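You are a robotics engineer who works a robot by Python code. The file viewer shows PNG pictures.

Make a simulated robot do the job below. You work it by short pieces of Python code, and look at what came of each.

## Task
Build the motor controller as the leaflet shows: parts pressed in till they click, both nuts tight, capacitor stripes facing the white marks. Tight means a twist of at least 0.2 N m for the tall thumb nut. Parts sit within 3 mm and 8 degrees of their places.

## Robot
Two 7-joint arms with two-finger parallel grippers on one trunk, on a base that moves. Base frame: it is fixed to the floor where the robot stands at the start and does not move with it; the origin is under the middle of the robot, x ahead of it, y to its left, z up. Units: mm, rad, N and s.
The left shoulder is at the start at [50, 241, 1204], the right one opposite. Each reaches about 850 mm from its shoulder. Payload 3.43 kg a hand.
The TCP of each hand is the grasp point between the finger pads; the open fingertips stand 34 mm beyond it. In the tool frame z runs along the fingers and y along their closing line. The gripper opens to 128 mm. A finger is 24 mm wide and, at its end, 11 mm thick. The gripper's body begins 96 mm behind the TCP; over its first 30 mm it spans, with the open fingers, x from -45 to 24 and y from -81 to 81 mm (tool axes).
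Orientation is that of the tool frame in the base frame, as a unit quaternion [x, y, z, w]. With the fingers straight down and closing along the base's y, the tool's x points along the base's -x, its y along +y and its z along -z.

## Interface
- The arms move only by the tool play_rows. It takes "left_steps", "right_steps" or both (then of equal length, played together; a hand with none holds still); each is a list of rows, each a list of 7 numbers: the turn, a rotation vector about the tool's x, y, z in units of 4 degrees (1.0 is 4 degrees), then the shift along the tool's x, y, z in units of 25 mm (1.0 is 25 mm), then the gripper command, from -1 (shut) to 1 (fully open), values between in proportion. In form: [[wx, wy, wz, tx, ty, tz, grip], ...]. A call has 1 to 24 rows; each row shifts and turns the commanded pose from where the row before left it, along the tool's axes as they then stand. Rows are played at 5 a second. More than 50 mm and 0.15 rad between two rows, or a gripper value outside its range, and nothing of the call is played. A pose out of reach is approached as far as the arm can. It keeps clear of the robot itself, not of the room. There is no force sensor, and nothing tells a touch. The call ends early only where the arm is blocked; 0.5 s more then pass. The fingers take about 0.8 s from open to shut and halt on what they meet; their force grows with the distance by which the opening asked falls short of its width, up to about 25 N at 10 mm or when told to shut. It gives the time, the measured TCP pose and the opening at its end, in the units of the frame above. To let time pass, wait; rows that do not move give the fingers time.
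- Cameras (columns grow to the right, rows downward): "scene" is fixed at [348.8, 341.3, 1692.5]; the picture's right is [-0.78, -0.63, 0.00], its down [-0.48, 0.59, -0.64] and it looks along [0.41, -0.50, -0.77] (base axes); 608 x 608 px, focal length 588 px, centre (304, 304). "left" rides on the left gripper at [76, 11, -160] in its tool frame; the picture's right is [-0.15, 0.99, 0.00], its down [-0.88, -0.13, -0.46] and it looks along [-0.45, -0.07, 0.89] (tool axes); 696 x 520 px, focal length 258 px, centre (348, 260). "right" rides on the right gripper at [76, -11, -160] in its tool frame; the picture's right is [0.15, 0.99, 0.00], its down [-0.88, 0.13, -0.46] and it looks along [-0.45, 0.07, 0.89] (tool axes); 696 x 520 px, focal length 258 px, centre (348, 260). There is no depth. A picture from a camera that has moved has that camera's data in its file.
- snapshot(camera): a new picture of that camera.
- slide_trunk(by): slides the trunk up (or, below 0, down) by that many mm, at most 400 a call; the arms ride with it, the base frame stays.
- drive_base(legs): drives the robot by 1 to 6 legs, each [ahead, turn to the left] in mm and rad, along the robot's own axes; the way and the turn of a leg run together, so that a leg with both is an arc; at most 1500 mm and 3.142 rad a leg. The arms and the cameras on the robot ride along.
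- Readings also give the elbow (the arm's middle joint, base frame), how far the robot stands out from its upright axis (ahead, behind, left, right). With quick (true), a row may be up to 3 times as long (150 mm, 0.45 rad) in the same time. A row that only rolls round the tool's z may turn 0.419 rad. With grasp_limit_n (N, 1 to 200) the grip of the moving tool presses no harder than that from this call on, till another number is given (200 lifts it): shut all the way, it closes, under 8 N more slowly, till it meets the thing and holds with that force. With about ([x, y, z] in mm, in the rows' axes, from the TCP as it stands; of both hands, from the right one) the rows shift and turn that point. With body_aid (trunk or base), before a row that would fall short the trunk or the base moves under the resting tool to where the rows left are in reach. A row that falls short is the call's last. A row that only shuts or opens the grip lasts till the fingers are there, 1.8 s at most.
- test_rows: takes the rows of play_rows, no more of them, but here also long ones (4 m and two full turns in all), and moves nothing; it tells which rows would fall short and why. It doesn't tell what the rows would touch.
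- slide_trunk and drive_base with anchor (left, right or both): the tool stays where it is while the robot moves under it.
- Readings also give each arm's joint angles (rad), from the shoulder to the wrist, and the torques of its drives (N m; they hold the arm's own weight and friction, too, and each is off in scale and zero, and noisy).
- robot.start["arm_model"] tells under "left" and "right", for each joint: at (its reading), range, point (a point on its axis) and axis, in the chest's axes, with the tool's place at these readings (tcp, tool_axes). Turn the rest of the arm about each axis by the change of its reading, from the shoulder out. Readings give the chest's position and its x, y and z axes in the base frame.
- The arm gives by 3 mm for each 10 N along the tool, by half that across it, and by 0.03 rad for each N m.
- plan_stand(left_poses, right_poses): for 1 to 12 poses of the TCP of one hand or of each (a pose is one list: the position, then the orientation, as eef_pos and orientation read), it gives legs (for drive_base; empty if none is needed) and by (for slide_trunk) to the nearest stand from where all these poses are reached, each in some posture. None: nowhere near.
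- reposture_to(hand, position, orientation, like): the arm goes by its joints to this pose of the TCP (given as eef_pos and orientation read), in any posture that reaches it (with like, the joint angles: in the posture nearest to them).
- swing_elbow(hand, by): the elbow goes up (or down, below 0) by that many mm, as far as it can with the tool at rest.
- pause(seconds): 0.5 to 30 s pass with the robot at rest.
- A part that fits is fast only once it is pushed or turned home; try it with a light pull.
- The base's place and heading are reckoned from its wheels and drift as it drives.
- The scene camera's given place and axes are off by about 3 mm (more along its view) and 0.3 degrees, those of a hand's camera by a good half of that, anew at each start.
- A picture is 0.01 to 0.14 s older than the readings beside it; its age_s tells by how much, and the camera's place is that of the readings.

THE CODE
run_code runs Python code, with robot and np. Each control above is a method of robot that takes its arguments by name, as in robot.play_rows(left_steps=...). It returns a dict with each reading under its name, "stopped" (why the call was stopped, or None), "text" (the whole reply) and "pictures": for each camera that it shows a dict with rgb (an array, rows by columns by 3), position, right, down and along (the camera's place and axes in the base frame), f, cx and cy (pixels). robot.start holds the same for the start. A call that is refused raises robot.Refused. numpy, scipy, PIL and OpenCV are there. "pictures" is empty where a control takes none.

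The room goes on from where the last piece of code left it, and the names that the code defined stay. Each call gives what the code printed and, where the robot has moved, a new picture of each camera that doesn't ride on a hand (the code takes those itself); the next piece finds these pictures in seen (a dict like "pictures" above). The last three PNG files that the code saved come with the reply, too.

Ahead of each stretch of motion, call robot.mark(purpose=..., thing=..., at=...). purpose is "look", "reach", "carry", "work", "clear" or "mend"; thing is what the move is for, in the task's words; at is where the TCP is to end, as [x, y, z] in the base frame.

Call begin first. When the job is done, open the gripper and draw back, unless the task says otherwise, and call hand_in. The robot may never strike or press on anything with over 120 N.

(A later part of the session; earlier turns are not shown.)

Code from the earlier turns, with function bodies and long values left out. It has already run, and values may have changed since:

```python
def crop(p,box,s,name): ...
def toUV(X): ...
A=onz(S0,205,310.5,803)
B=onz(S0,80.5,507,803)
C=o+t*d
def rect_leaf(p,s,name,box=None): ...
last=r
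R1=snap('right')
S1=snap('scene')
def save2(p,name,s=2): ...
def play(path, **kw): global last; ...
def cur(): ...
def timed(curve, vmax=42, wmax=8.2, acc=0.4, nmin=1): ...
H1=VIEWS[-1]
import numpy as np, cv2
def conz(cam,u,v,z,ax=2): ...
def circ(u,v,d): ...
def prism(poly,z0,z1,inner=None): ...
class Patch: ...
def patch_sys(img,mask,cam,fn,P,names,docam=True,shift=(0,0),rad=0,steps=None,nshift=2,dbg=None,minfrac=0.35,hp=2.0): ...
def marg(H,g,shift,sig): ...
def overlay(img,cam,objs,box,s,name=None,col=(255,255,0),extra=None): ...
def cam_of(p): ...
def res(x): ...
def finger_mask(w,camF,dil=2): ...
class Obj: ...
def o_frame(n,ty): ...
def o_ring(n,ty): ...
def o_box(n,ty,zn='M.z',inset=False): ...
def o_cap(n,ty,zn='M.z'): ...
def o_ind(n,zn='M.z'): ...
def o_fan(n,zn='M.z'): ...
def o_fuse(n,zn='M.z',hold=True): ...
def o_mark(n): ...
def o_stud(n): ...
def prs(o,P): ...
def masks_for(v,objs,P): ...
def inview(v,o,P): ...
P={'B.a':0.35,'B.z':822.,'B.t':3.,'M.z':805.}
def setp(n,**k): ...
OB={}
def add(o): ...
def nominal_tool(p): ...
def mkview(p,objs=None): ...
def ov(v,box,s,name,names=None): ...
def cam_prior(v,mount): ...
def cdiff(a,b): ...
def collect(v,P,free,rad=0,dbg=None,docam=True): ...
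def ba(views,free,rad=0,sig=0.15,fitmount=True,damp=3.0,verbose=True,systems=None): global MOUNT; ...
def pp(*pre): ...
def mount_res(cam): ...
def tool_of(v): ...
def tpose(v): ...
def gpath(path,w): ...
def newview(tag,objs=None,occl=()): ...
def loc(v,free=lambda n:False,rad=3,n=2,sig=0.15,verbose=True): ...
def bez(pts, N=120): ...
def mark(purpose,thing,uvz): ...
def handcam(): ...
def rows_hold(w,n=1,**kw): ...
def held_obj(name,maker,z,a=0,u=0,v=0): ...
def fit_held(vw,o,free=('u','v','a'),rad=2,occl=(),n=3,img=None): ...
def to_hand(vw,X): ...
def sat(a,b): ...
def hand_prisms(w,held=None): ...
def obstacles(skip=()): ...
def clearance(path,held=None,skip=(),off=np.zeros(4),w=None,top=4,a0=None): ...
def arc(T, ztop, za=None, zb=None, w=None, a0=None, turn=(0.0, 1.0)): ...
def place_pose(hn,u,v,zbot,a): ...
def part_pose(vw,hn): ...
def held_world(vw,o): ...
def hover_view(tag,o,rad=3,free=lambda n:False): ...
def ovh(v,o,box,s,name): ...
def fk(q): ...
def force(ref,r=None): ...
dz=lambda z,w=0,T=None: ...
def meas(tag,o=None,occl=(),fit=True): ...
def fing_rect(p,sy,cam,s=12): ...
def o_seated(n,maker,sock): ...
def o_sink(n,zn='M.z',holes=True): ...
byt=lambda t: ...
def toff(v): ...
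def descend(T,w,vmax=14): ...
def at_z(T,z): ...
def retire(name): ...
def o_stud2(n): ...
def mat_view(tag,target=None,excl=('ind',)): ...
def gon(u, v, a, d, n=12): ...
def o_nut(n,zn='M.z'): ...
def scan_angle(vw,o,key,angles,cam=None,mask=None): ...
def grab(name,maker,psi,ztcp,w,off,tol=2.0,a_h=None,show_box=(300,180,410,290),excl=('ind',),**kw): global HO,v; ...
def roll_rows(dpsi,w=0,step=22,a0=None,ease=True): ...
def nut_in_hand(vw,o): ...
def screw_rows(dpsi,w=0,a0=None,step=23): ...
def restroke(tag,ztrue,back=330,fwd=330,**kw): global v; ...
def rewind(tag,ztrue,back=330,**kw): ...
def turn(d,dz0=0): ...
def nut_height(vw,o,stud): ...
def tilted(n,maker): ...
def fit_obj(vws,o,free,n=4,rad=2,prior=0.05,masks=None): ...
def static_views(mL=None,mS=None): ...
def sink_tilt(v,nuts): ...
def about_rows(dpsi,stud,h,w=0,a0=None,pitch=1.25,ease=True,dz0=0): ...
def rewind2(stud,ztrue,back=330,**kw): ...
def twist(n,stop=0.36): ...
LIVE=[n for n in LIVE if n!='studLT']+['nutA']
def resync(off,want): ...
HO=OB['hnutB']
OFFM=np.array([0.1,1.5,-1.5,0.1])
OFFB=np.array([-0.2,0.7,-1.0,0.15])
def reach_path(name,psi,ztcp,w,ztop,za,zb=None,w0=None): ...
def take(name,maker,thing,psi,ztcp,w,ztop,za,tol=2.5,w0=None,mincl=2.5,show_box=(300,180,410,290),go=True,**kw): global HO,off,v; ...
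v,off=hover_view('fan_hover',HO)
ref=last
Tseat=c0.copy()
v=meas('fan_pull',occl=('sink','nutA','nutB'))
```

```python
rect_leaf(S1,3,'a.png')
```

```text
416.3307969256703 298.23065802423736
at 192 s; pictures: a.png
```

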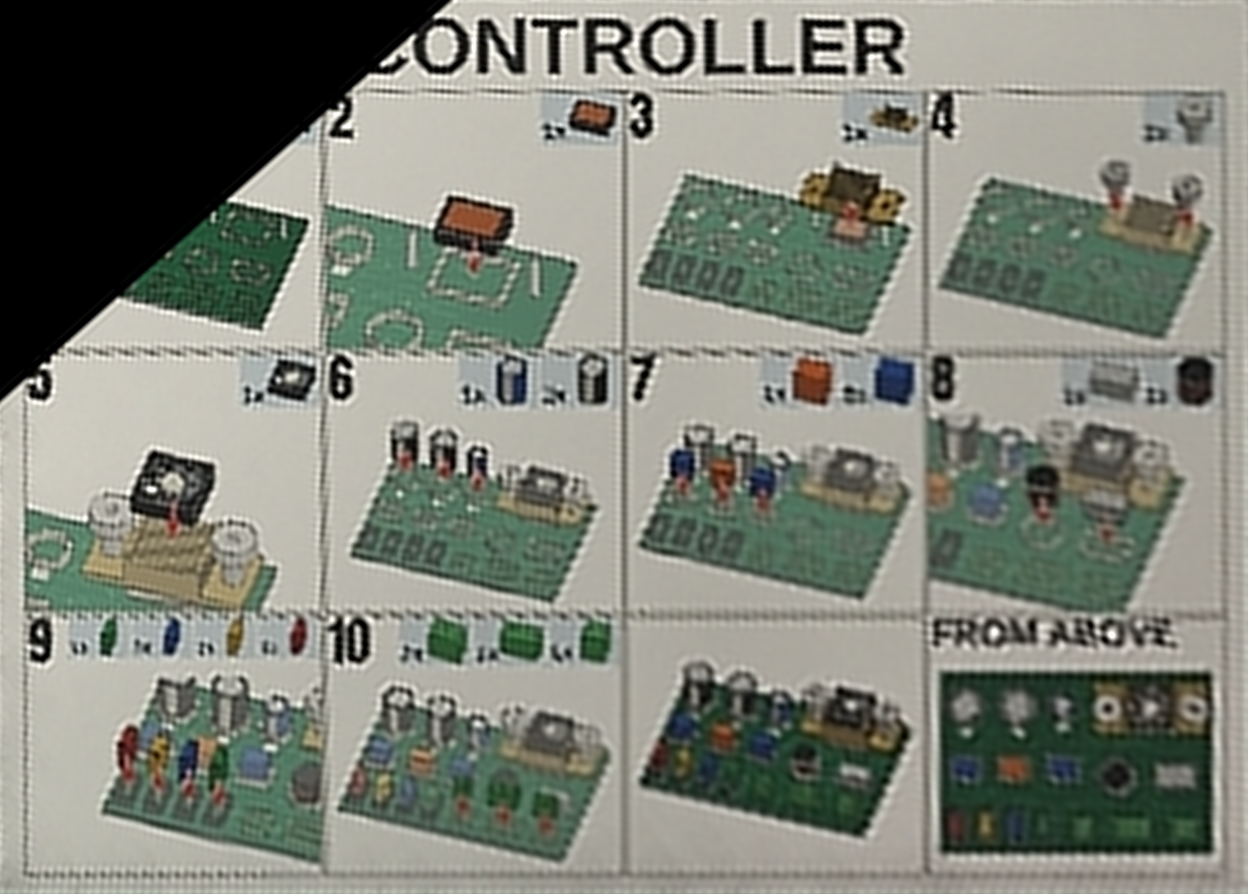

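```python
setp('fan',u=676.68,v=-161.1,a=-89.1,z=854.15);OB['fan']=o_fan('fan','fan.z');LIVE.append('fan')
ob=obstacles()
print([(o[0],round(float(o[2])),round(float(o[3]))) for o in ob if not o[0].startswith('S')])
print([(h[0],np.round(h[1].min(0),1).tolist(),np.round(h[1].max(0),1).tolist(),h[2],h[3]) for h in hand_prisms(30,None)])
print([np.round(toUV(x),0) for x in (A,B,C)])
T,path=reach_path('capA',-122.4,850.5,46,928,914)
print(np.array(path).round(1));clearance(path,off=OFFM,top=8);print(play(path,test=True))
pp('capA','capB','capC','cap','sm','mk1','mk2','mk3')
```

```text
[('capA', 803, 842), ('capA', 803, 842), ('capB', 803, 842), ('capB', 803, 842), ('capC', 803, 833), ('capC', 803, 833), ('relB1', 803, 826), ('relO', 803, 826), ('relB2', 803, 826), ('can', 803, 818), ('ind', 803, 807), ('ind', 807, 822), ('ind', 822, 826), ('fR', 803, 810), ('fR', 810, 831), ('fY', 803, 810), ('fY', 810, 831), ('fB', 803, 810), ('fB', 810, 831), ('fG', 803, 810), ('fG', 810, 831), ('t2', 803, 824), ('t3', 803, 823), ('t4', 803, 824), ('sink', 833, 836), ('sink', 836, 854), ('sink', 854, 857), ('sink', 854, 857), ('nutB', 837, 858), ('nutB', 858, 869), ('nutA', 836, 858), ('nutA', 858, 868), ('fan', 854, 868), ('jig', 790, 822), ('wall', 0, 2000), ('redblock', 790, 822), ('leaflet', 790, 823), ('leaflet', 790, 843), ('leaflet', 790, 863), ('leaflet', 790, 883), ('leaflet', 790, 903), ('leaflet', 790, 923), ('leaflet', 790, 943), ('leaflet', 790, 963), ('leaflet', 790, 983), ('leaflet', 790, 1003), ('leaflet', 790, 1023), ('leaflet', 790, 1043), ('leaflet', 790, 1063)]
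[('finger', [-12.0, -26.0], [12.0, -15.0], -36.5, 10), ('finger2', [-12.5, -33.0], [12.5, -15.0], 9, 96), ('finger', [-12.0, 15.0], [12.0, 26.0], -36.5, 10), ('finger2', [-12.5, 15.0], [12.5, 33.0], 9, 96), ('body', [-27.5, -92.5], [47.5, 92.5], 92, 170), ('cam', [-110.0, -41.0], [-50.0, 19.0], 130, 200)]
[array([ 880., -393.,  803.]), array([879.,  23., 803.]), array([1029., -393., 1061.])]
[[ 677.4 -162.6  911.9  -89.8   46. ]
 [ 687.4 -178.8  927.9  -92.7   46. ]
 [ 706.2 -209.3  928.   -96.7   46. ]
 [ 725.  -239.8  928.  -100.6   46. ]
 [ 743.8 -270.3  928.  -104.6   46. ]
 [ 762.5 -300.8  928.  -108.5   46. ]
 [ 781.3 -331.3  928.  -112.5   46. ]
 [ 800.1 -361.8  928.  -116.4   46. ]
 [ 811.  -379.4  911.4 -119.7   46. ]
 [ 812.5 -381.9  893.4 -121.7   46. ]
 [ 812.6 -382.1  885.9 -122.5   46. ]
 [ 812.6 -382.1  875.3 -122.5   46. ]
 [ 812.6 -382.1  865.8 -122.5   46. ]
 [ 812.6 -382.1  857.6 -122.5   46. ]
 [ 812.6 -382.1  852.  -122.5   46. ]]
clear [('fan', (-3.2, 'finger', 0)), ('capA', (8.8, 'finger', 11)), ('sink', (10.2, 'finger', 0)), ('nutB', (13.0, 'finger', 0)), ('nutA', (13.7, 'finger', 0)), ('leaflet', (32.1, 'finger', 13))]
every row is in reach
mk1: u=654.64 v=1.91 | mk2: u=655.04 v=-43.95 | mk3: u=659.48 v=-83.74 | capA: u=812.74 v=-380.60 a=57.48 | capB: u=671.58 v=-529.74 a=-105.04 | capC: u=743.48 v=-456.78 a=-166.56 | cap: d=28.81 h=39.07 | sm: d=20.91 h=29.34
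at 192 s; pictures: scene
```

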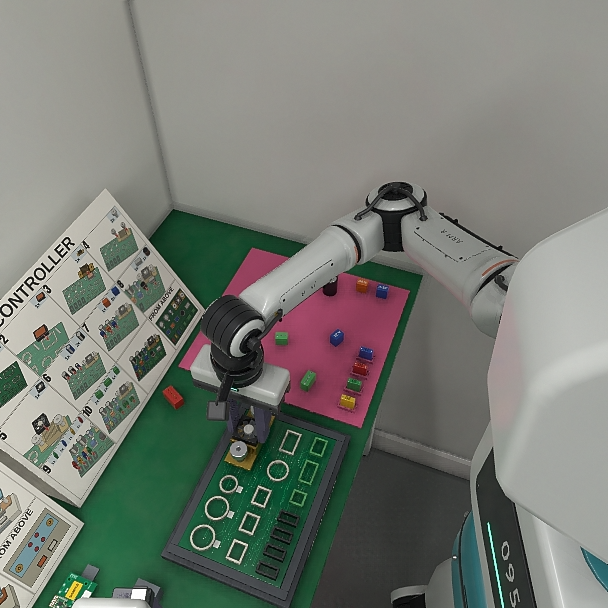

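```python
mark('clear','fan',at_z(cur(),918))
rows_hold(48)
o_big=lambda n,zn='M.z':o_cap(n,'cap',zn)
o_sm=lambda n,zn='M.z':o_cap(n,'sm',zn)
ok=take('capA',o_big,'black capacitor',-122.4,850.5,48,932,920)
print(ok)
crop(v['p'],(300,180,410,290),8,'b.png')
```

```text
t 192.8 tcp [ 678.5 -160.2  896.1] psi -89.52 tilt [ 0.07 -0.09] w 47.8 elbow [ 543. -430. 1129.] chest z 1202.0 stop None
   q [1.005, 1.115, -1.127, 1.998, -1.82, 1.602, -0.407] tau [11.99, 4.01, 6.48, -0.16, 0.06, -0.14, -0.09]
clear [('fan', (3.4, 'finger', 0)), ('capA', (9.8, 'finger', 11)), ('sink', (10.4, 'finger', 0)), ('nutB', (18.4, 'finger', 0)), ('nutA', (20.3, 'finger', 0)), ('leaflet', (31.3, 'finger', 14))]
t 196.3 tcp [ 813.3 -379.5  849.1] psi -122.38 tilt [-0.29  0.14] w 47.8 elbow [ 524. -448. 1133.] chest z 1201.9 stop None
   q [0.934, 1.201, -1.045, 1.197, -1.744, 1.424, -0.707] tau [12.07, 10.27, 6.13, 0.16, 0.05, -0.27, -0.06]
capA_pre 7 med 0.17 {} [-0.3 -0.   1.5 -0.3  1.6  1.1]
mount [-2.22 -2.45  2.96  1.33  0.04  1.06] max step 0.07
tool [ 811.86 -380.32  850.48 -122.36] tilt [-0.2  0. ] minus cmd [-0.77  1.79 -1.52  0.14]
capA [np.float64(812.89), np.float64(-380.97), np.float64(57.67)] moved [np.float64(0.15), np.float64(-0.37), np.float64(0.19)] seen
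in hand frame [ -0.08   1.36 -47.1 ]
t 197.3 tcp [ 813.3 -379.6  849.1] psi -122.38 tilt [-0.25  0.03] w 28.6 elbow [ 523. -453. 1133.] chest z 1201.9 stop None
   q [0.934, 1.203, -1.045, 1.199, -1.744, 1.422, -0.707] tau [12.37, 9.64, 6.46, -0.06, 0.01, -0.12, -0.05]
tool [ 811.89 -380.44  850.45 -122.37] tilt [-0.14 -0.02] minus cmd [-0.74  1.66 -1.55  0.13]
held hcapA {'u': np.float64(0.01), 'v': np.float64(-0.08), 'z': -47.47, 'a': np.float64(179.04)} sd [0.05 0.06 0.39] noise 19.5
True
at 197 s; pictures: scene, a.png, b.png
```

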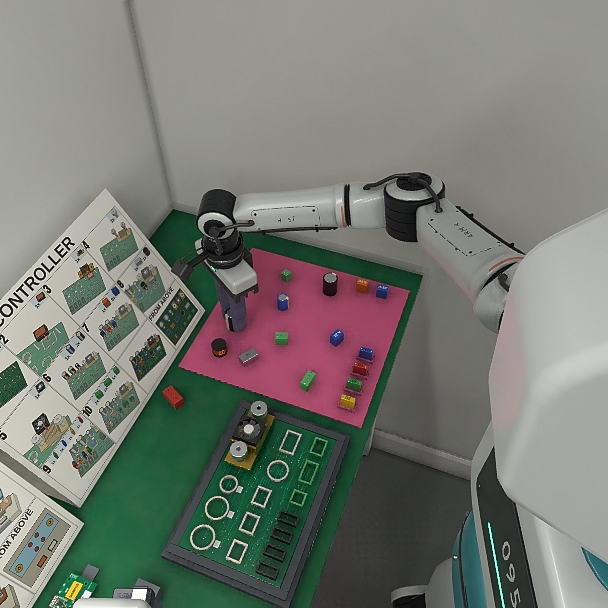

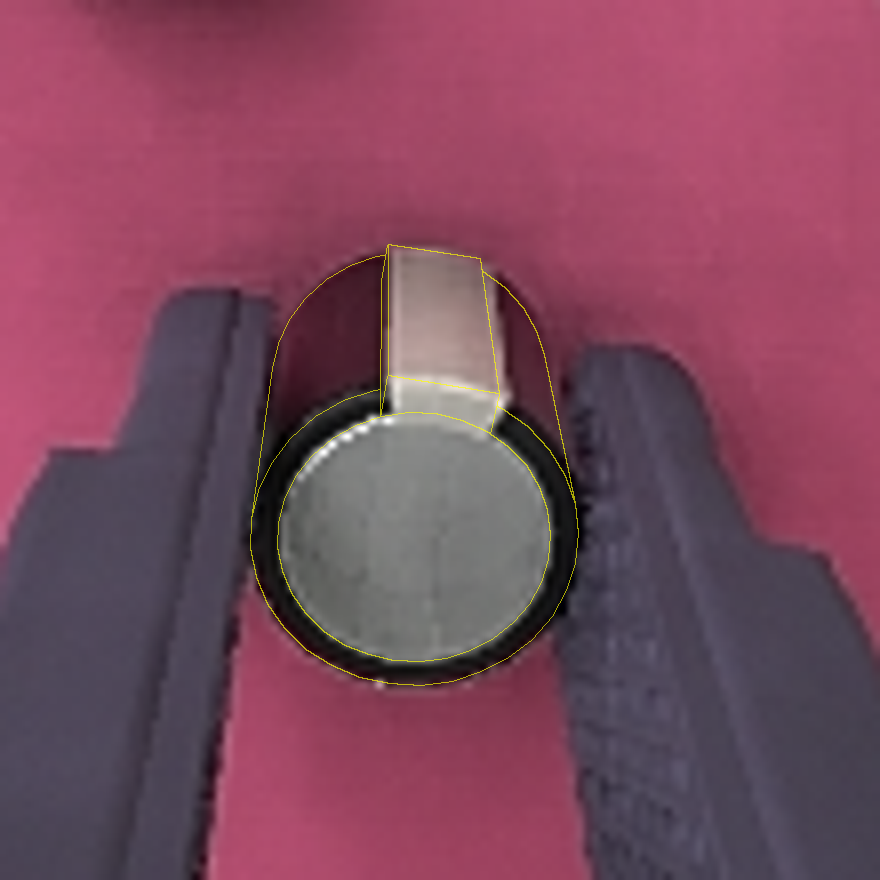

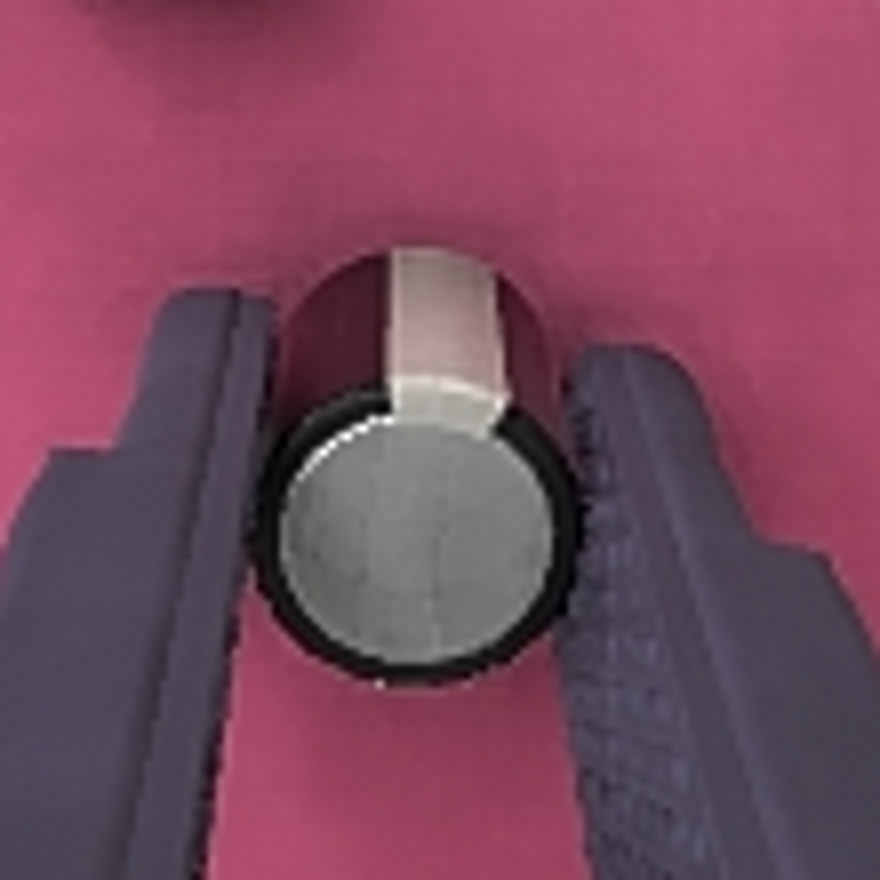

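```python
def near(a,ref,per): return a+per*np.round((ref-a)/per)
def carry(sock,a,thing,ztop,za,zb,hover,mincl=2.5,go=True,vmax=38,turn=(0.0,1.0),occl=None):
    global Tseat,v,off,ref,GOAL,WH
    hn=HO.name;WH=last['right_grip_width']
    GOAL=np.array([P[sock+'.u'],P[sock+'.v'],P['B.z'],a])
    Tseat=np.r_[place_pose(hn,*GOAL)[:4]-OFFB,0]
    c=arc(dz(hover),ztop,za=za,zb=zb,w=0,turn=turn)
    path=gpath(timed(c,vmax=vmax),0);path.append(path[-1].copy())
    print(len(path),'rows to',Tseat.round(1))
    cl=clearance(path,held=HO,off=OFFB,w=WH,top=6)
    t=play(path[:24],test=True)
    if not go or cl<mincl or 'every row' not in t: print('NOT GOING',t);print(np.array(path).round(1));return False
    mark('carry',thing,Tseat)
    play(path)
    if last['stopped']: return False
    ref=last
    v,off=hover_view(hn+'_hover',HO)
    fit_held(v,HO,occl=occl or (sock,),free=('u','v','a') if hn!='hind' else ('u','v'))
    print('part',part_pose(v,hn).round(2),'goal',GOAL.round(2))
    ovh(v,HO,(290,170,420,300),7,'a.png');crop(v['p'],(290,170,420,300),7,'b.png')
    return True
print(place_pose('hcapA',677.4,2.2,820.9,180.4))
pp('Scap1','Scap2','Scap3','B')
print(carry('Scap1',180.4,'black capacitor',925,885,895,9,go=False))
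```

```text
[677.38581469   2.27854862 868.36820895   1.35592712]
B: a=0.40 z=820.90 t=2.74 | Scap1: u=677.43 v=2.32 | Scap2: u=677.68 v=-43.57 | Scap3: u=677.95 v=-83.42
20 rows to [677.6   1.7 869.4   1.2   0. ]
clear [('Scap1', (4.0, 'held', 19)), ('jig', (8.0, 'held', 18)), ('Scap2', (14.0, 'held', 18)), ('nutA', (17.9, 'held', 12)), ('fan', (18.0, 'held', 11)), ('sink', (22.9, 'held', 11))]
NOT GOING every row is in reach
[[ 812.6 -382.1  866.9 -122.5    0. ]
 [ 812.5 -381.8  894.3 -120.     0. ]
 [ 809.1 -372.   921.2 -111.9    0. ]
 [ 799.5 -344.8  925.  -103.9    0. ]
 [ 789.7 -316.9  925.   -95.9    0. ]
 [ 779.9 -288.9  925.   -87.8    0. ]
 [ 770.  -261.   925.   -79.8    0. ]
 [ 760.2 -233.   925.   -71.8    0. ]
 [ 750.4 -205.1  925.   -63.7    0. ]
 [ 740.5 -177.1  925.   -55.7    0. ]
 [ 730.7 -149.2  925.   -47.7    0. ]
 [ 720.9 -121.2  925.   -39.6    0. ]
 [ 711.   -93.3  925.   -31.6    0. ]
 [ 701.2  -65.3  925.   -23.6    0. ]
 [ 691.4  -37.4  925.   -15.5    0. ]
 [ 681.6   -9.7  922.9   -7.5    0. ]
 [ 677.8    1.2  903.1   -1.     0. ]
 [ 677.6    1.7  886.2    1.2    0. ]
 [ 677.6    1.7  878.4    1.2    0. ]
 [ 677.6    1.7  878.4    1.2    0. ]]
False
at 197 s; pictures: scene
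```

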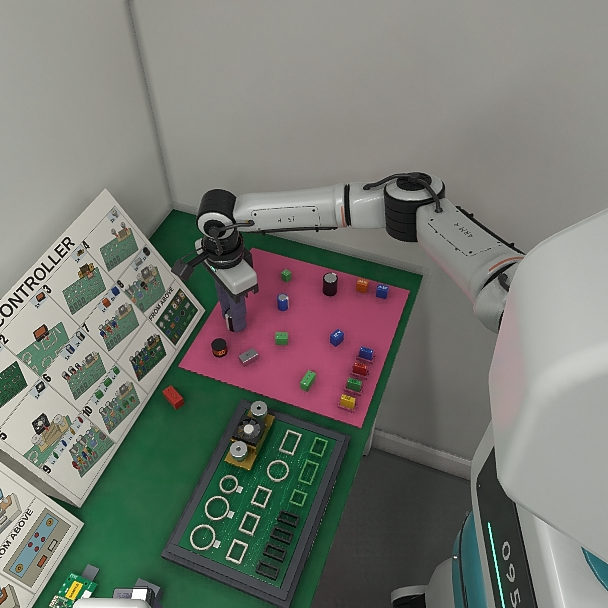

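```python
print(carry('Scap1',180.4,'black capacitor',925,885,895,9))
```

```text
20 rows to [677.6   1.7 869.4   1.2   0. ]
clear [('Scap1', (4.0, 'held', 19)), ('jig', (8.0, 'held', 18)), ('Scap2', (14.0, 'held', 18)), ('nutA', (17.9, 'held', 12)), ('fan', (18.0, 'held', 11)), ('sink', (22.9, 'held', 11))]
t 201.6 tcp [677.4   3.  876.3] psi 0.89 tilt [-0.06  0.36] w 28.6 elbow [ 613. -291. 1098.] chest z 1198.5 stop None
   q [1.157, 0.616, -1.302, 1.733, -1.895, 1.637, -1.749] tau [17.16, -0.13, 7.01, 0.82, 0.03, -0.11, -0.08]
hcapA_hover 19 med 0.20 {'ind': 0.9, 'nutB': 1.7} [-1.2 -1.2  0.2 -0.6  0.6  4.1]
mount [-2.22 -2.45  2.96  1.33  0.03  1.06] 
tool [675.99   1.9  876.38   1.14] tilt [-0.12  0.29] minus cmd [-1.62  0.21 -1.99 -0.07]
held hcapA {'u': np.float64(0.08), 'v': np.float64(-0.0), 'z': -47.47, 'a': np.float64(175.43)} sd [0.04 0.04 0.29] noise 11.7
part [675.97   2.15 828.91 176.57] goal [677.43   2.32 820.9  180.4 ]
True
at 202 s; pictures: scene, a.png, b.png
```

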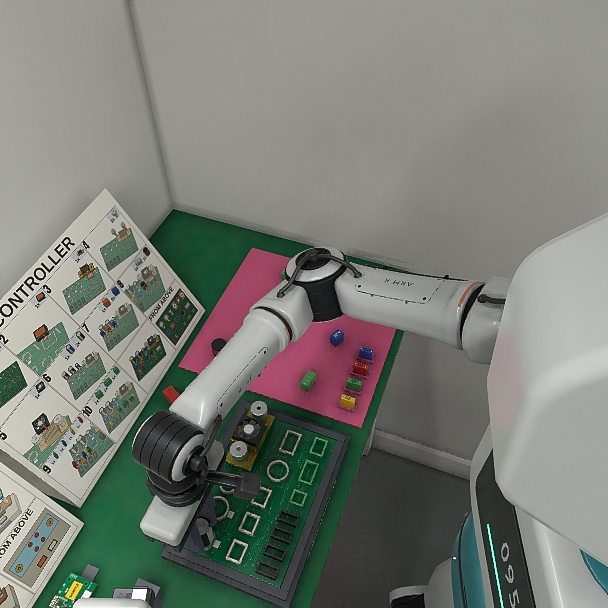

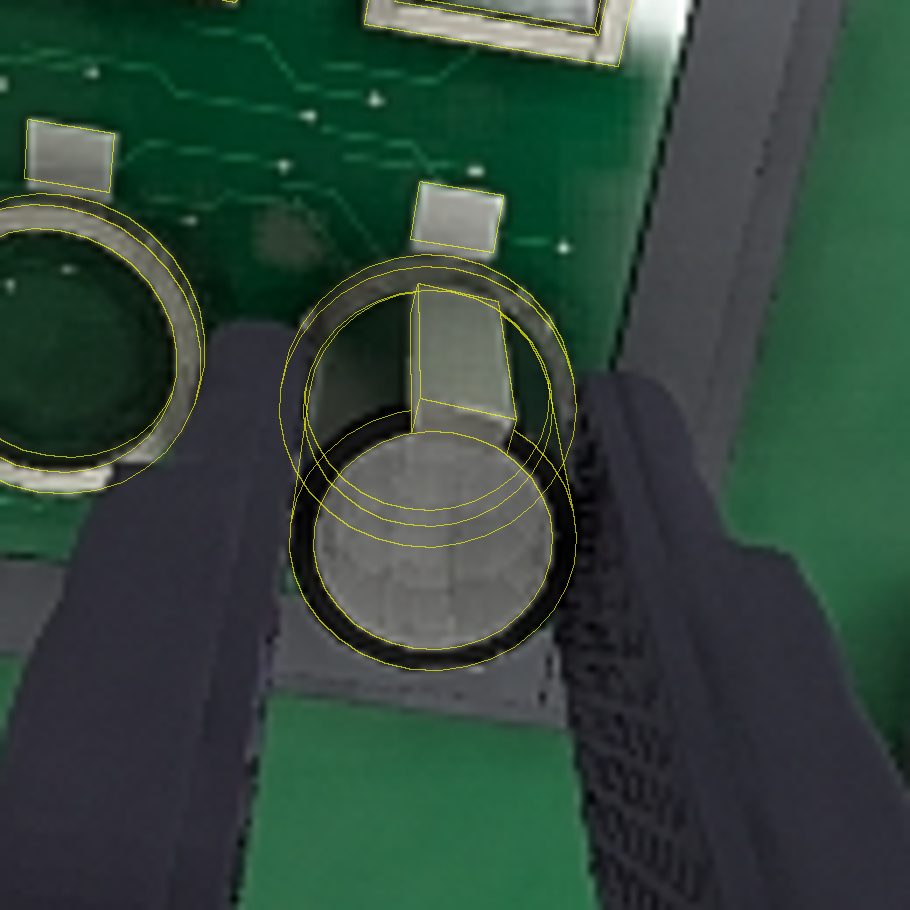

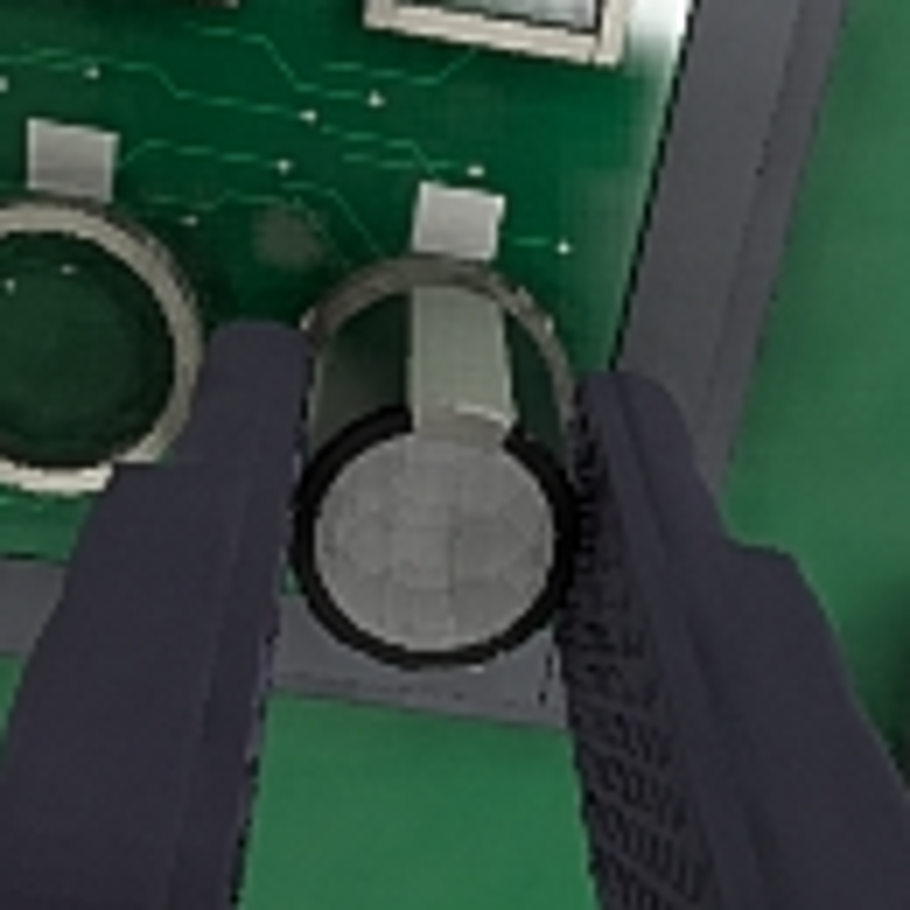

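```python
hc=handcam();zt=P['hcapA.z']+P['cap.h']
for px in [(348.6,227.1),(364.0,229.75),(349,231.9),(361.5,234.6)]:
    X=conz(hc,px[0],px[1],zt);print(np.round(X,2),np.round(np.hypot(X[0],X[1]),2),np.round(np.degrees(np.arctan2(X[1],X[0]))%360,1))
for pr in OB['hcapA'].fn(P): print(len(pr[0]),np.round(pr[0].min(0),2),np.round(pr[0].max(0),2),round(pr[1],2),round(pr[2],2),None if pr[3] is None else (np.round(pr[3].min(0),2),np.round(pr[3].max(0),2)))
print(OB['hcapA'].names,{k:round(P[k],2) for k in P if k.startswith('cap') and k.split('.')[0] not in('capA','capB','capC','capA_m') or k.startswith('sm')})
```

```text
[-14.75  -4.57  -8.4 ] 15.44 197.2
[-14.4    6.07  -8.4 ] 15.63 157.2
[-11.37  -3.8   -8.4 ] 11.99 198.5
[-10.68   4.98  -8.4 ] 11.78 155.0
32 [-14.33 -14.41] [14.49 14.4 ] -47.47 -8.4 None
4 [-14.95  -3.87] [-10.46   5.91] -47.47 -8.4 None
32 [-11.9  -11.98] [12.06 11.97] -8.4 -8.4 None
['hcapA.u', 'hcapA.v', 'hcapA.a', 'hcapA.z', 'cap.d', 'cap.h', 'capI.d'] {'cap.d': np.float64(28.81), 'cap.h': np.float64(39.07), 'capI.d': np.float64(23.95), 'sm.d': np.float64(20.91), 'sm.h': np.float64(29.34), 'smI.d': np.float64(16.04)}
at 202 s; pictures: none, as the robot has not moved
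```

```python
setp('stripe',w=0.5,a=20.,h=0.3)
def o_cap2(n,ty,zn='M.z'):
    def fn(P):
        z=P[zn];u,v,a=P[n+'.u'],P[n+'.v'],P[n+'.a'];r=P[ty+'.d']/2;h=P[ty+'.h'];ri=P[ty+'I.d']/2
        t=np.radians(a+np.linspace(-1,1,7)*P['stripe.a']);e=np.c_[np.cos(t),np.sin(t)]
        sec=np.vstack([e*(r+P['stripe.w']),e[::-1]*ri])+[u,v]
        return [prism(circ(u,v,2*r),z,z+h),prism(np.vstack([e*(r+P['stripe.w']),e[[-1,0]]*(r-0.05)])+[u,v],z,z+h),prism(sec,z+h+0.01,z+h+0.01),prism(circ(u,v,2*ri),z+h+0.02,z+h+0.02)]
    return Obj(n,fn,[n+'.u',n+'.v',n+'.a',zn,ty+'.d',ty+'.h',ty+'I.d'])
o_big=lambda n,zn='M.z':o_cap2(n,'cap',zn)
o_sm=lambda n,zn='M.z':o_cap2(n,'sm',zn)
HO=o_big('hcapA','hcapA.z');OB['hcapA']=HO
for w_ in (0.3,0.6,0.9):
    P['stripe.w']=w_
    for tag in ('capA_grip','hcapA_hover'):
        P['hcapA.a']=177;fit_held(byt(tag),HO,occl=('Scap1',) if tag[0]=='h' else ())
P['stripe.w']=0.6;fit_held(v,HO,occl=('Scap1',))
overlay(v['img'],handcam(),[HO.fn(P)],(315,195,385,275),12,'a.png')
```

```text
held hcapA {'u': np.float64(-0.0), 'v': np.float64(-0.05), 'z': -47.47, 'a': np.float64(176.8)} sd [0.05 0.05 0.31] noise 17.7
held hcapA {'u': np.float64(0.07), 'v': np.float64(0.02), 'z': -47.47, 'a': np.float64(176.81)} sd [0.04 0.04 0.29] noise 12.4
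held hcapA {'u': np.float64(-0.02), 'v': np.float64(-0.06), 'z': -47.47, 'a': np.float64(176.89)} sd [0.04 0.05 0.26] noise 16.7
held hcapA {'u': np.float64(0.04), 'v': np.float64(0.01), 'z': -47.47, 'a': np.float64(176.81)} sd [0.04 0.04 0.24] noise 11.7
held hcapA {'u': np.float64(0.02), 'v': np.float64(-0.08), 'z': -47.47, 'a': np.float64(176.84)} sd [0.04 0.05 0.25] noise 16.6
held hcapA {'u': np.float64(0.06), 'v': np.float64(0.02), 'z': -47.47, 'a': np.float64(177.21)} sd [0.04 0.04 0.22] noise 11.4
held hcapA {'u': np.float64(0.04), 'v': np.float64(-0.0), 'z': -47.47, 'a': np.float64(176.8)} sd [0.04 0.04 0.25] noise 11.8
at 202 s; pictures: a.png
```

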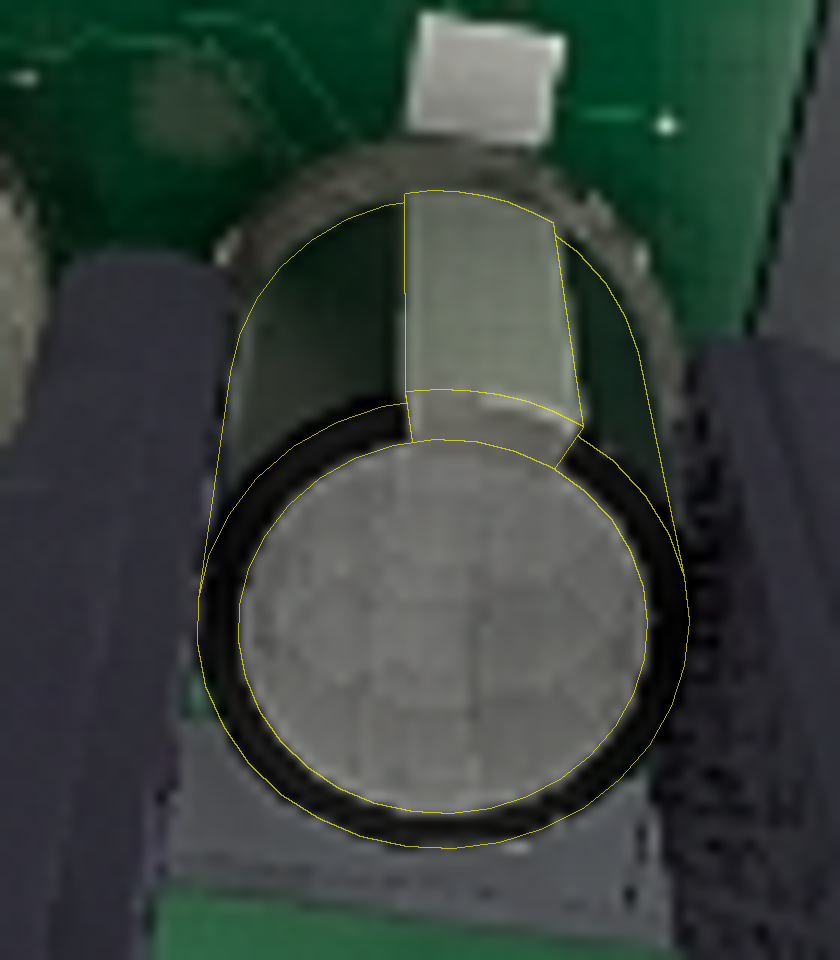

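```python
def lower(sock,rim,occl=None,bias=(0,0),pic=True):
    global Tseat,v
    hn=HO.name;pp_=part_pose(v,hn);d=GOAL-pp_;d[3]=(d[3]+180)%360-180
    c0=cur();Tseat=c0.copy();Tseat[:4]+=d;Tseat[:2]+=bias
    # a turn of the hand swings a part that is held off centre
    x=np.array([P[hn+'.u'],P[hn+'.v']]);R=lambda a:np.array([[np.cos(a),-np.sin(a)],[np.sin(a),np.cos(a)]])
    Tseat[:2]-=R(np.radians(Tseat[3]))@x-R(np.radians(c0[3]))@x
    h=-d[2];print('corr',d.round(2))
    zs=[max(h-0.8,min(h,rim+2)),rim+0.8,rim-2.2]
    while zs[-1]-3>-0.2: zs.append(zs[-1]-3)
    zs.append(-1)
    play([dz(z) for z in zs])
    F=force(ref)
    v=meas(hn+'_seat',occl=occl or (sock,))
    e=part_pose(v,hn)-GOAL;e[3]=(e[3]+180)%360-180;print('  minus goal',e.round(2))
    if pic: ovh(v,HO,(290,170,420,300),7,'a.png');crop(v['p'],(290,170,420,300),7,'b.png')
    return e,F
def press(sock,thing,depth=9,pull=2.5,occl=None,look=True):
    global v
    hn=HO.name;mark('work',thing,Tseat)
    down=[dz(-1-(depth-1)*s) for s in (0.33,0.7,1,1)]
    up=[dz(-depth/2),dz(0),dz(pull),dz(pull)]
    if look:
        play(down);force(ref);v=meas(hn+'_press',occl=occl or (sock,));play(up)
    else: play(down+up)
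    F=force(ref);v=meas(hn+'_pull',occl=occl or (sock,))
    e=part_pose(v,hn)-GOAL;e[3]=(e[3]+180)%360-180;print('  minus goal',e.round(2))
    ovh(v,HO,(290,170,420,300),7,'a.png');crop(v['p'],(290,170,420,300),7,'b.png')
    return e,F
GOAL[3]=180.6
e,F=lower('Scap1',5)
```

```text
corr [ 1.5   0.17 -8.01  2.67]
t 202.7 tcp [678.6   3.1 868. ] psi 3.90 tilt [0. 0.] w 28.6 elbow [ 609. -289. 1094.] chest z 1198.6 stop None
   q [1.15, 0.609, -1.318, 1.716, -1.908, 1.621, -1.808] tau [16.34, -0.58, 6.36, 0.29, 0.01, -0.19, -0.08]
force on part (U,V,Z) [ 0.3  0.6 -2.5] torque [-0.05  0.04 -0.  ]
hcapA_seat 17 med 0.16 {'Scan': 0.9, 'nutB': 1.5} [-0.4 -1.4  0.8  1.3  2.3  5.1]
mount [-2.22 -2.45  2.96  1.33  0.03  1.06] 
tool [677.87   2.16 867.74   4.22] tilt [-0.17  0.07] minus cmd [-1.24  0.29 -1.62  0.35]
held hcapA {'u': np.float64(0.09), 'v': np.float64(0.01), 'z': -47.47, 'a': np.float64(176.8)} sd [0.04 0.03] noise 11.9
  part [677.82   2.23 820.27 181.02]
  minus goal [ 0.39 -0.09 -0.63  0.42]
at 203 s; pictures: scene, a.png, b.png
```

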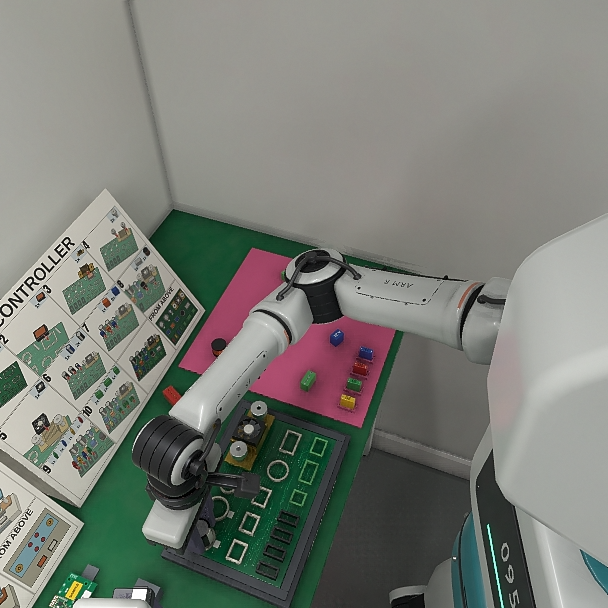

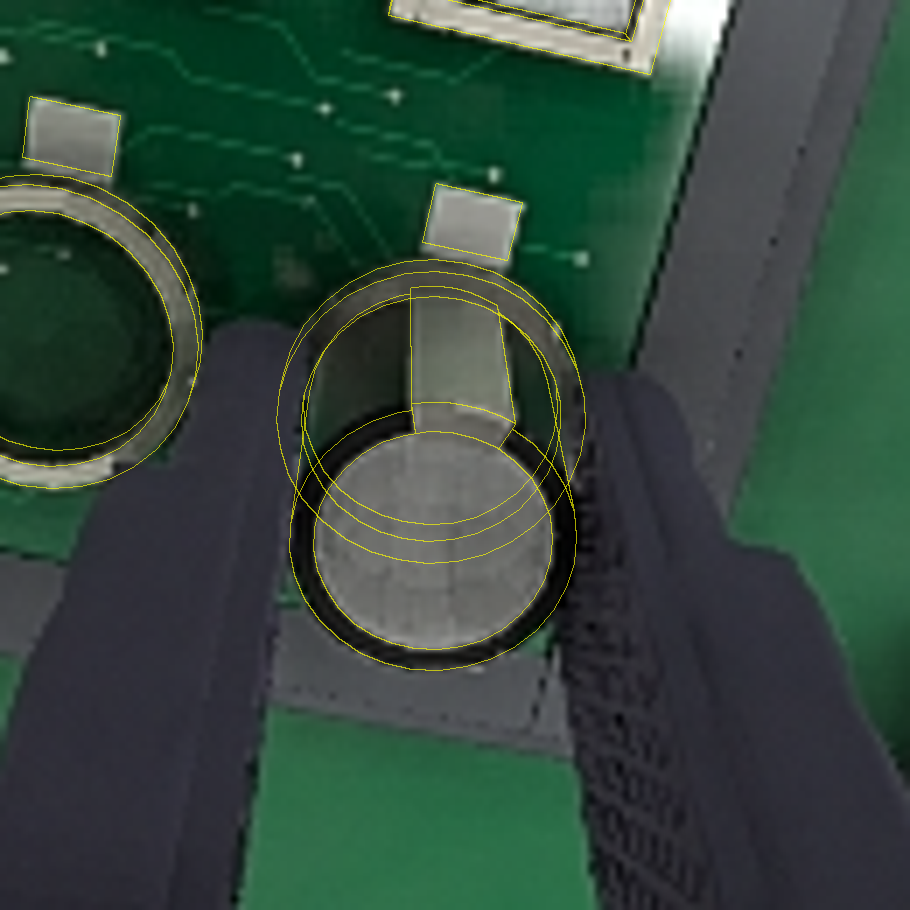

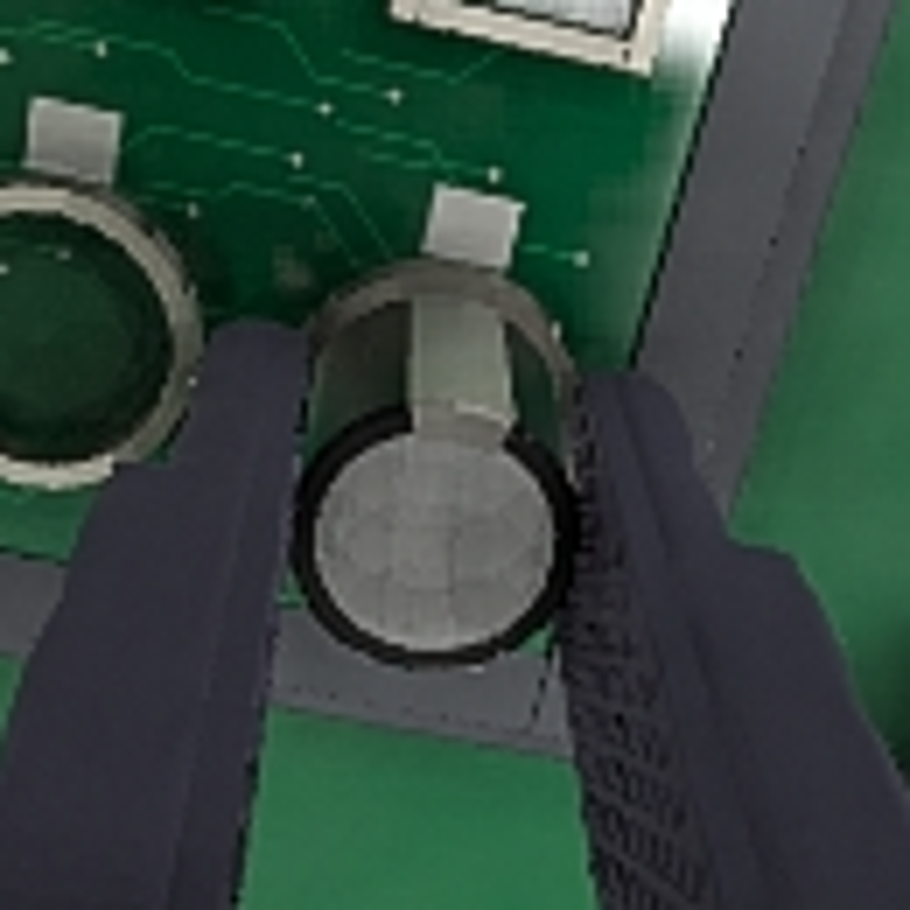

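```python
e,F=press('Scap1','black capacitor')
```

```text
t 203.5 tcp [678.    3.3 866.5] psi 3.90 tilt [ 0.1  -0.13] w 28.6 elbow [ 609. -287. 1095.] chest z 1199.7 stop None
   q [1.15, 0.607, -1.321, 1.709, -1.911, 1.618, -1.813] tau [10.12, -0.28, 1.84, -0.18, -0.26, -0.99, -0.02]
force on part (U,V,Z) [  0.9   3.4 -19.2] torque [ 0.01 -0.19 -0.05]
hcapA_press 17 med 0.17 {'Scan': 0.9, 'nutB': 1.6} [ 0.1 -0.9  0.8  0.8  2.1  4.7]
mount [-2.22 -2.45  2.96  1.33  0.03  1.06] 
tool [678.17   2.1  866.92   4.22] tilt [-0.03  0.03] minus cmd [-0.94  0.23  5.57  0.34]
held hcapA {'u': np.float64(0.09), 'v': np.float64(0.0), 'z': -47.47, 'a': np.float64(176.8)} sd [0.04 0.03] noise 11.4
  part [678.23   2.14 819.46 181.01]
t 204.5 tcp [678.7   3.5 868.5] psi 4.03 tilt [0.18 0.56] w 28.6 elbow [ 610. -294. 1094.] chest z 1199.5 stop None
   q [1.152, 0.618, -1.316, 1.724, -1.904, 1.616, -1.81] tau [18.26, 0.65, 9.39, 1.1, 0.04, 0.07, -0.07]
force on part (U,V,Z) [ 0.2 -1.3  5.8] torque [ 0.11  0.09 -0.02]
hcapA_pull 17 med 0.16 {'Scan': 1.4, 'mk3': 0.7, 'nutB': 0.7} [ 0.4 -0.4 -0.7 -3.2  3.8  2.9]
mount [-2.22 -2.45  2.96  1.33  0.03  1.06] 
tool [678.38   1.94 867.11   4.23] tilt [-0.28  0.21] minus cmd [-0.73  0.07 -5.75  0.36]
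held hcapA {'u': np.float64(0.09), 'v': np.float64(0.02), 'z': -47.47, 'a': np.float64(176.8)} sd [0.04 0.03] noise 11.2
  part [678.23   2.14 819.64 181.02]
  minus goal [ 0.81 -0.18 -1.26  0.42]
at 204 s; pictures: scene, a.png, b.png
```

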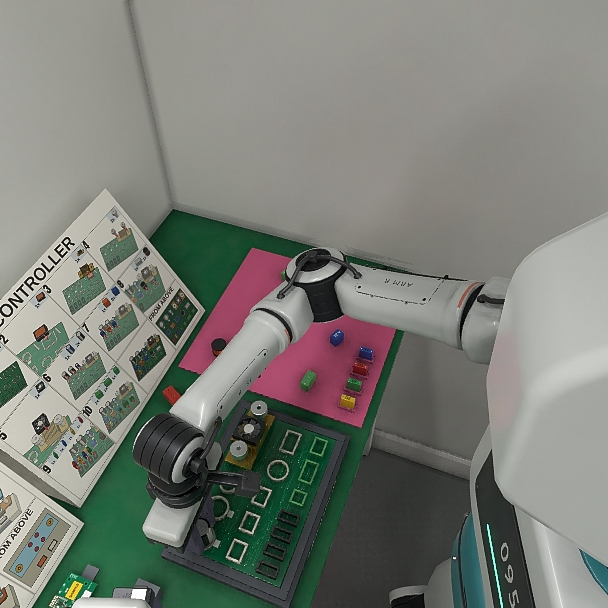

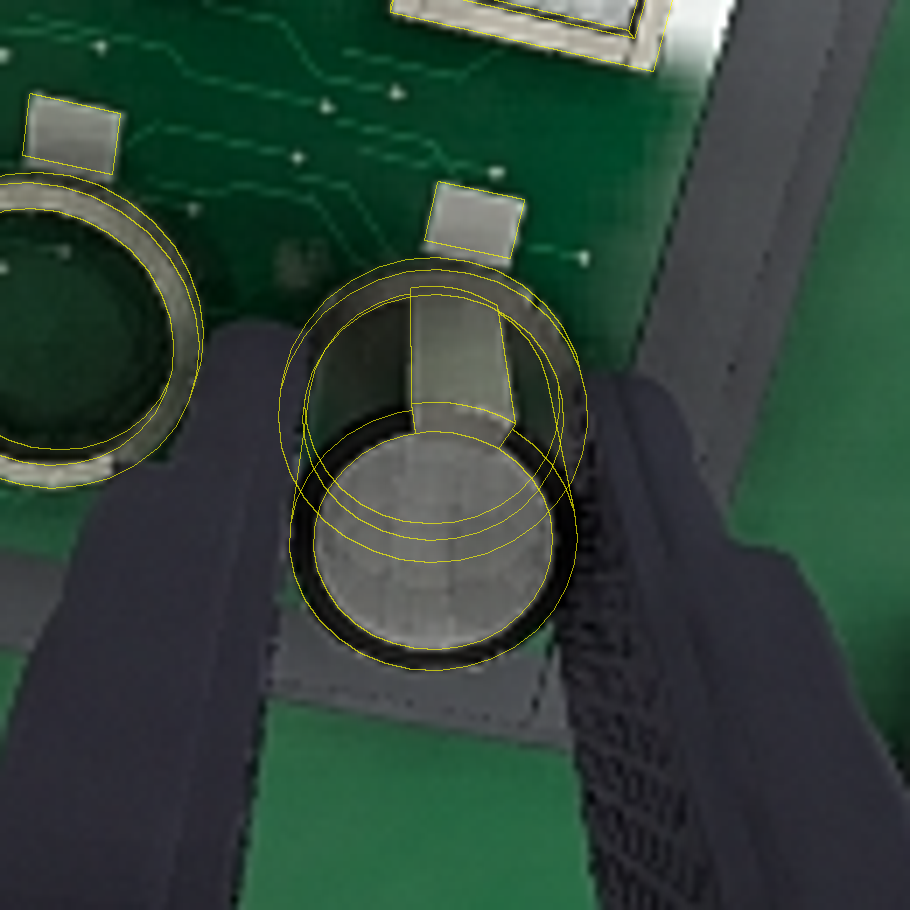

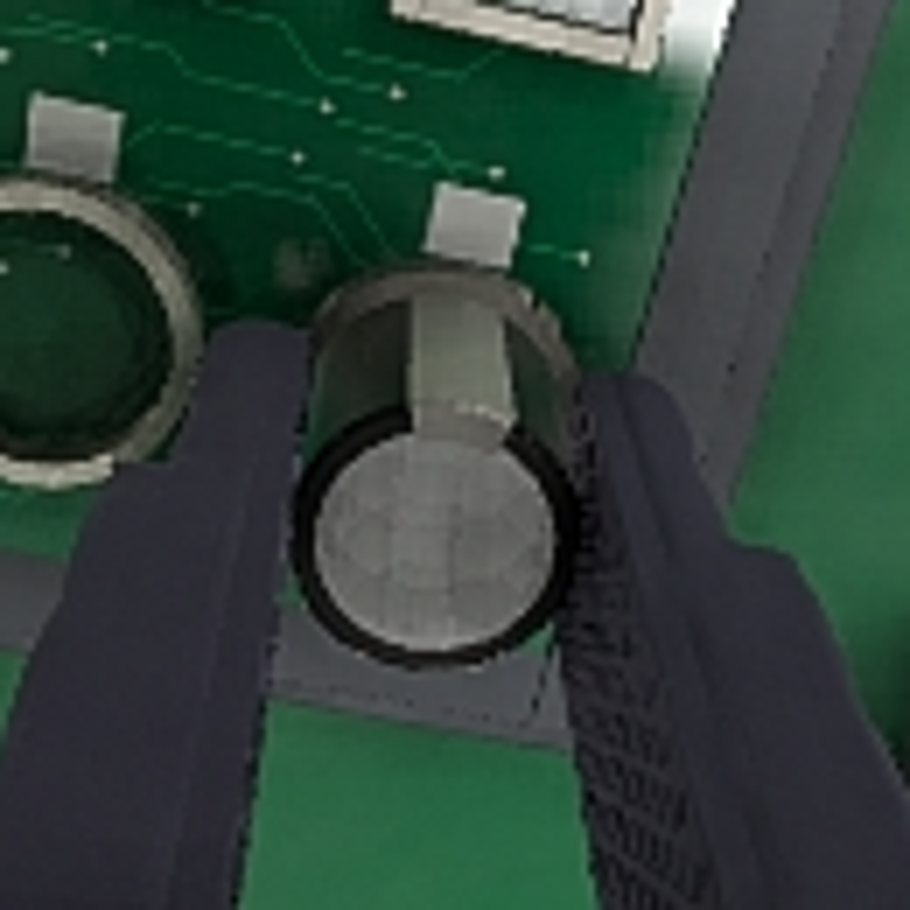

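```python
for t in ['chip_over','chip_in','chip_press','chip_pull','chip_pull2','chip_in2','chip_press2','p0','p1.2','p1.9','p1.9b','chip_rel','chip_regrip','chip_press3','chip_pull3','chip_pull4','chip_press5','chip_slip','chip_done','fan_seat','fan_press','fan_pull','hcapA_hover','hcapA_seat','hcapA_press','hcapA_pull']:
    w_=byt(t);tp,tl=tpose(w_);Rt,tt=w_['tool'];c=w_['p']['cmd']
    print('%-12s cmd z %.1f  reading z %.1f  board-relative z %.1f  diff %.1f tilt-diff'%(t,c['uv'][2],tt[2],tp[2],tp[2]-tt[2]),(tl-np.degrees(Rt[:2,2])).round(2),'w %.1f'%w_['p']['w'])
```

```text
chip_over    cmd z 869.5  reading z 868.9  board-relative z 869.3  diff 0.4 tilt-diff [0.08 0.05] w 28.8
chip_in      cmd z 858.8  reading z 858.6  board-relative z 858.4  diff -0.2 tilt-diff [ 0.04 -0.03] w 28.8
chip_press   cmd z 852.8  reading z 858.5  board-relative z 858.4  diff -0.1 tilt-diff [ 0.07 -0.04] w 28.8
chip_pull    cmd z 861.0  reading z 859.5  board-relative z 859.1  diff -0.4 tilt-diff [ 0.01 -0.05] w 28.8
chip_pull2   cmd z 862.5  reading z 861.2  board-relative z 861.4  diff 0.2 tilt-diff [ 0.04 -0.09] w 28.8
chip_in2     cmd z 859.4  reading z 857.9  board-relative z 858.5  diff 0.6 tilt-diff [ 0.07 -0.04] w 28.8
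chip_press2  cmd z 849.3  reading z 857.9  board-relative z 858.3  diff 0.5 tilt-diff [ 0.05 -0.06] w 28.8
p0           cmd z 859.3  reading z 858.0  board-relative z 858.4  diff 0.4 tilt-diff [ 0.05 -0.05] w 28.8
p1.2         cmd z 860.0  reading z 858.0  board-relative z 858.4  diff 0.4 tilt-diff [ 0.08 -0.06] w 28.8
p1.9         cmd z 860.7  reading z 859.2  board-relative z 859.2  diff 0.1 tilt-diff [-0.08 -0.03] w 28.8
p1.9b        cmd z 860.7  reading z 859.2  board-relative z 859.2  diff 0.1 tilt-diff [-0.07 -0.03] w 28.8
chip_rel     cmd z 861.8  reading z 859.8  board-relative z 860.3  diff 0.5 tilt-diff [-0.   0.1] w 35.8
chip_regrip  cmd z 861.8  reading z 859.9  board-relative z 860.5  diff 0.6 tilt-diff [0.01 0.1 ] w 28.9
chip_press3  cmd z 854.3  reading z 859.8  board-relative z 860.4  diff 0.6 tilt-diff [0.   0.09] w 29.1
chip_pull3   cmd z 863.2  reading z 861.5  board-relative z 861.2  diff -0.3 tilt-diff [ 0.03 -0.05] w 29.1
chip_pull4   cmd z 864.5  reading z 861.7  board-relative z 862.4  diff 0.7 tilt-diff [-0.01  0.01] w 29.1
chip_press5  cmd z 847.3  reading z 860.0  board-relative z 860.1  diff 0.1 tilt-diff [0.   0.02] w 29.2
chip_slip    cmd z 865.3  reading z 864.3  board-relative z 863.9  diff -0.4 tilt-diff [0.1  0.01] w 29.7
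chip_done    cmd z 873.3  reading z 872.3  board-relative z 873.0  diff 0.7 tilt-diff [ 0.09 -0.04] w 40.1
fan_seat     cmd z 894.1  reading z 893.2  board-relative z 893.7  diff 0.5 tilt-diff [-0.02 -0.04] w 38.9
fan_press    cmd z 886.1  reading z 893.1  board-relative z 893.7  diff 0.6 tilt-diff [-0.03 -0.02] w 38.9
fan_pull     cmd z 897.6  reading z 893.2  board-relative z 893.8  diff 0.5 tilt-diff [-0.02 -0.03] w 38.9
hcapA_hover  cmd z 878.4  reading z 876.2  board-relative z 876.4  diff 0.2 tilt-diff [-0.03 -0.03] w 28.6
hcapA_seat   cmd z 869.4  reading z 867.1  board-relative z 867.7  diff 0.6 tilt-diff [-0.13  0.08] w 28.6
hcapA_press  cmd z 861.4  reading z 866.3  board-relative z 866.9  diff 0.7 tilt-diff [-0.12  0.05] w 28.6
hcapA_pull   cmd z 872.9  reading z 868.2  board-relative z 867.1  diff -1.1 tilt-diff [-0.22 -0.19] w 28.6
at 204 s; pictures: none, as the robot has not moved
```

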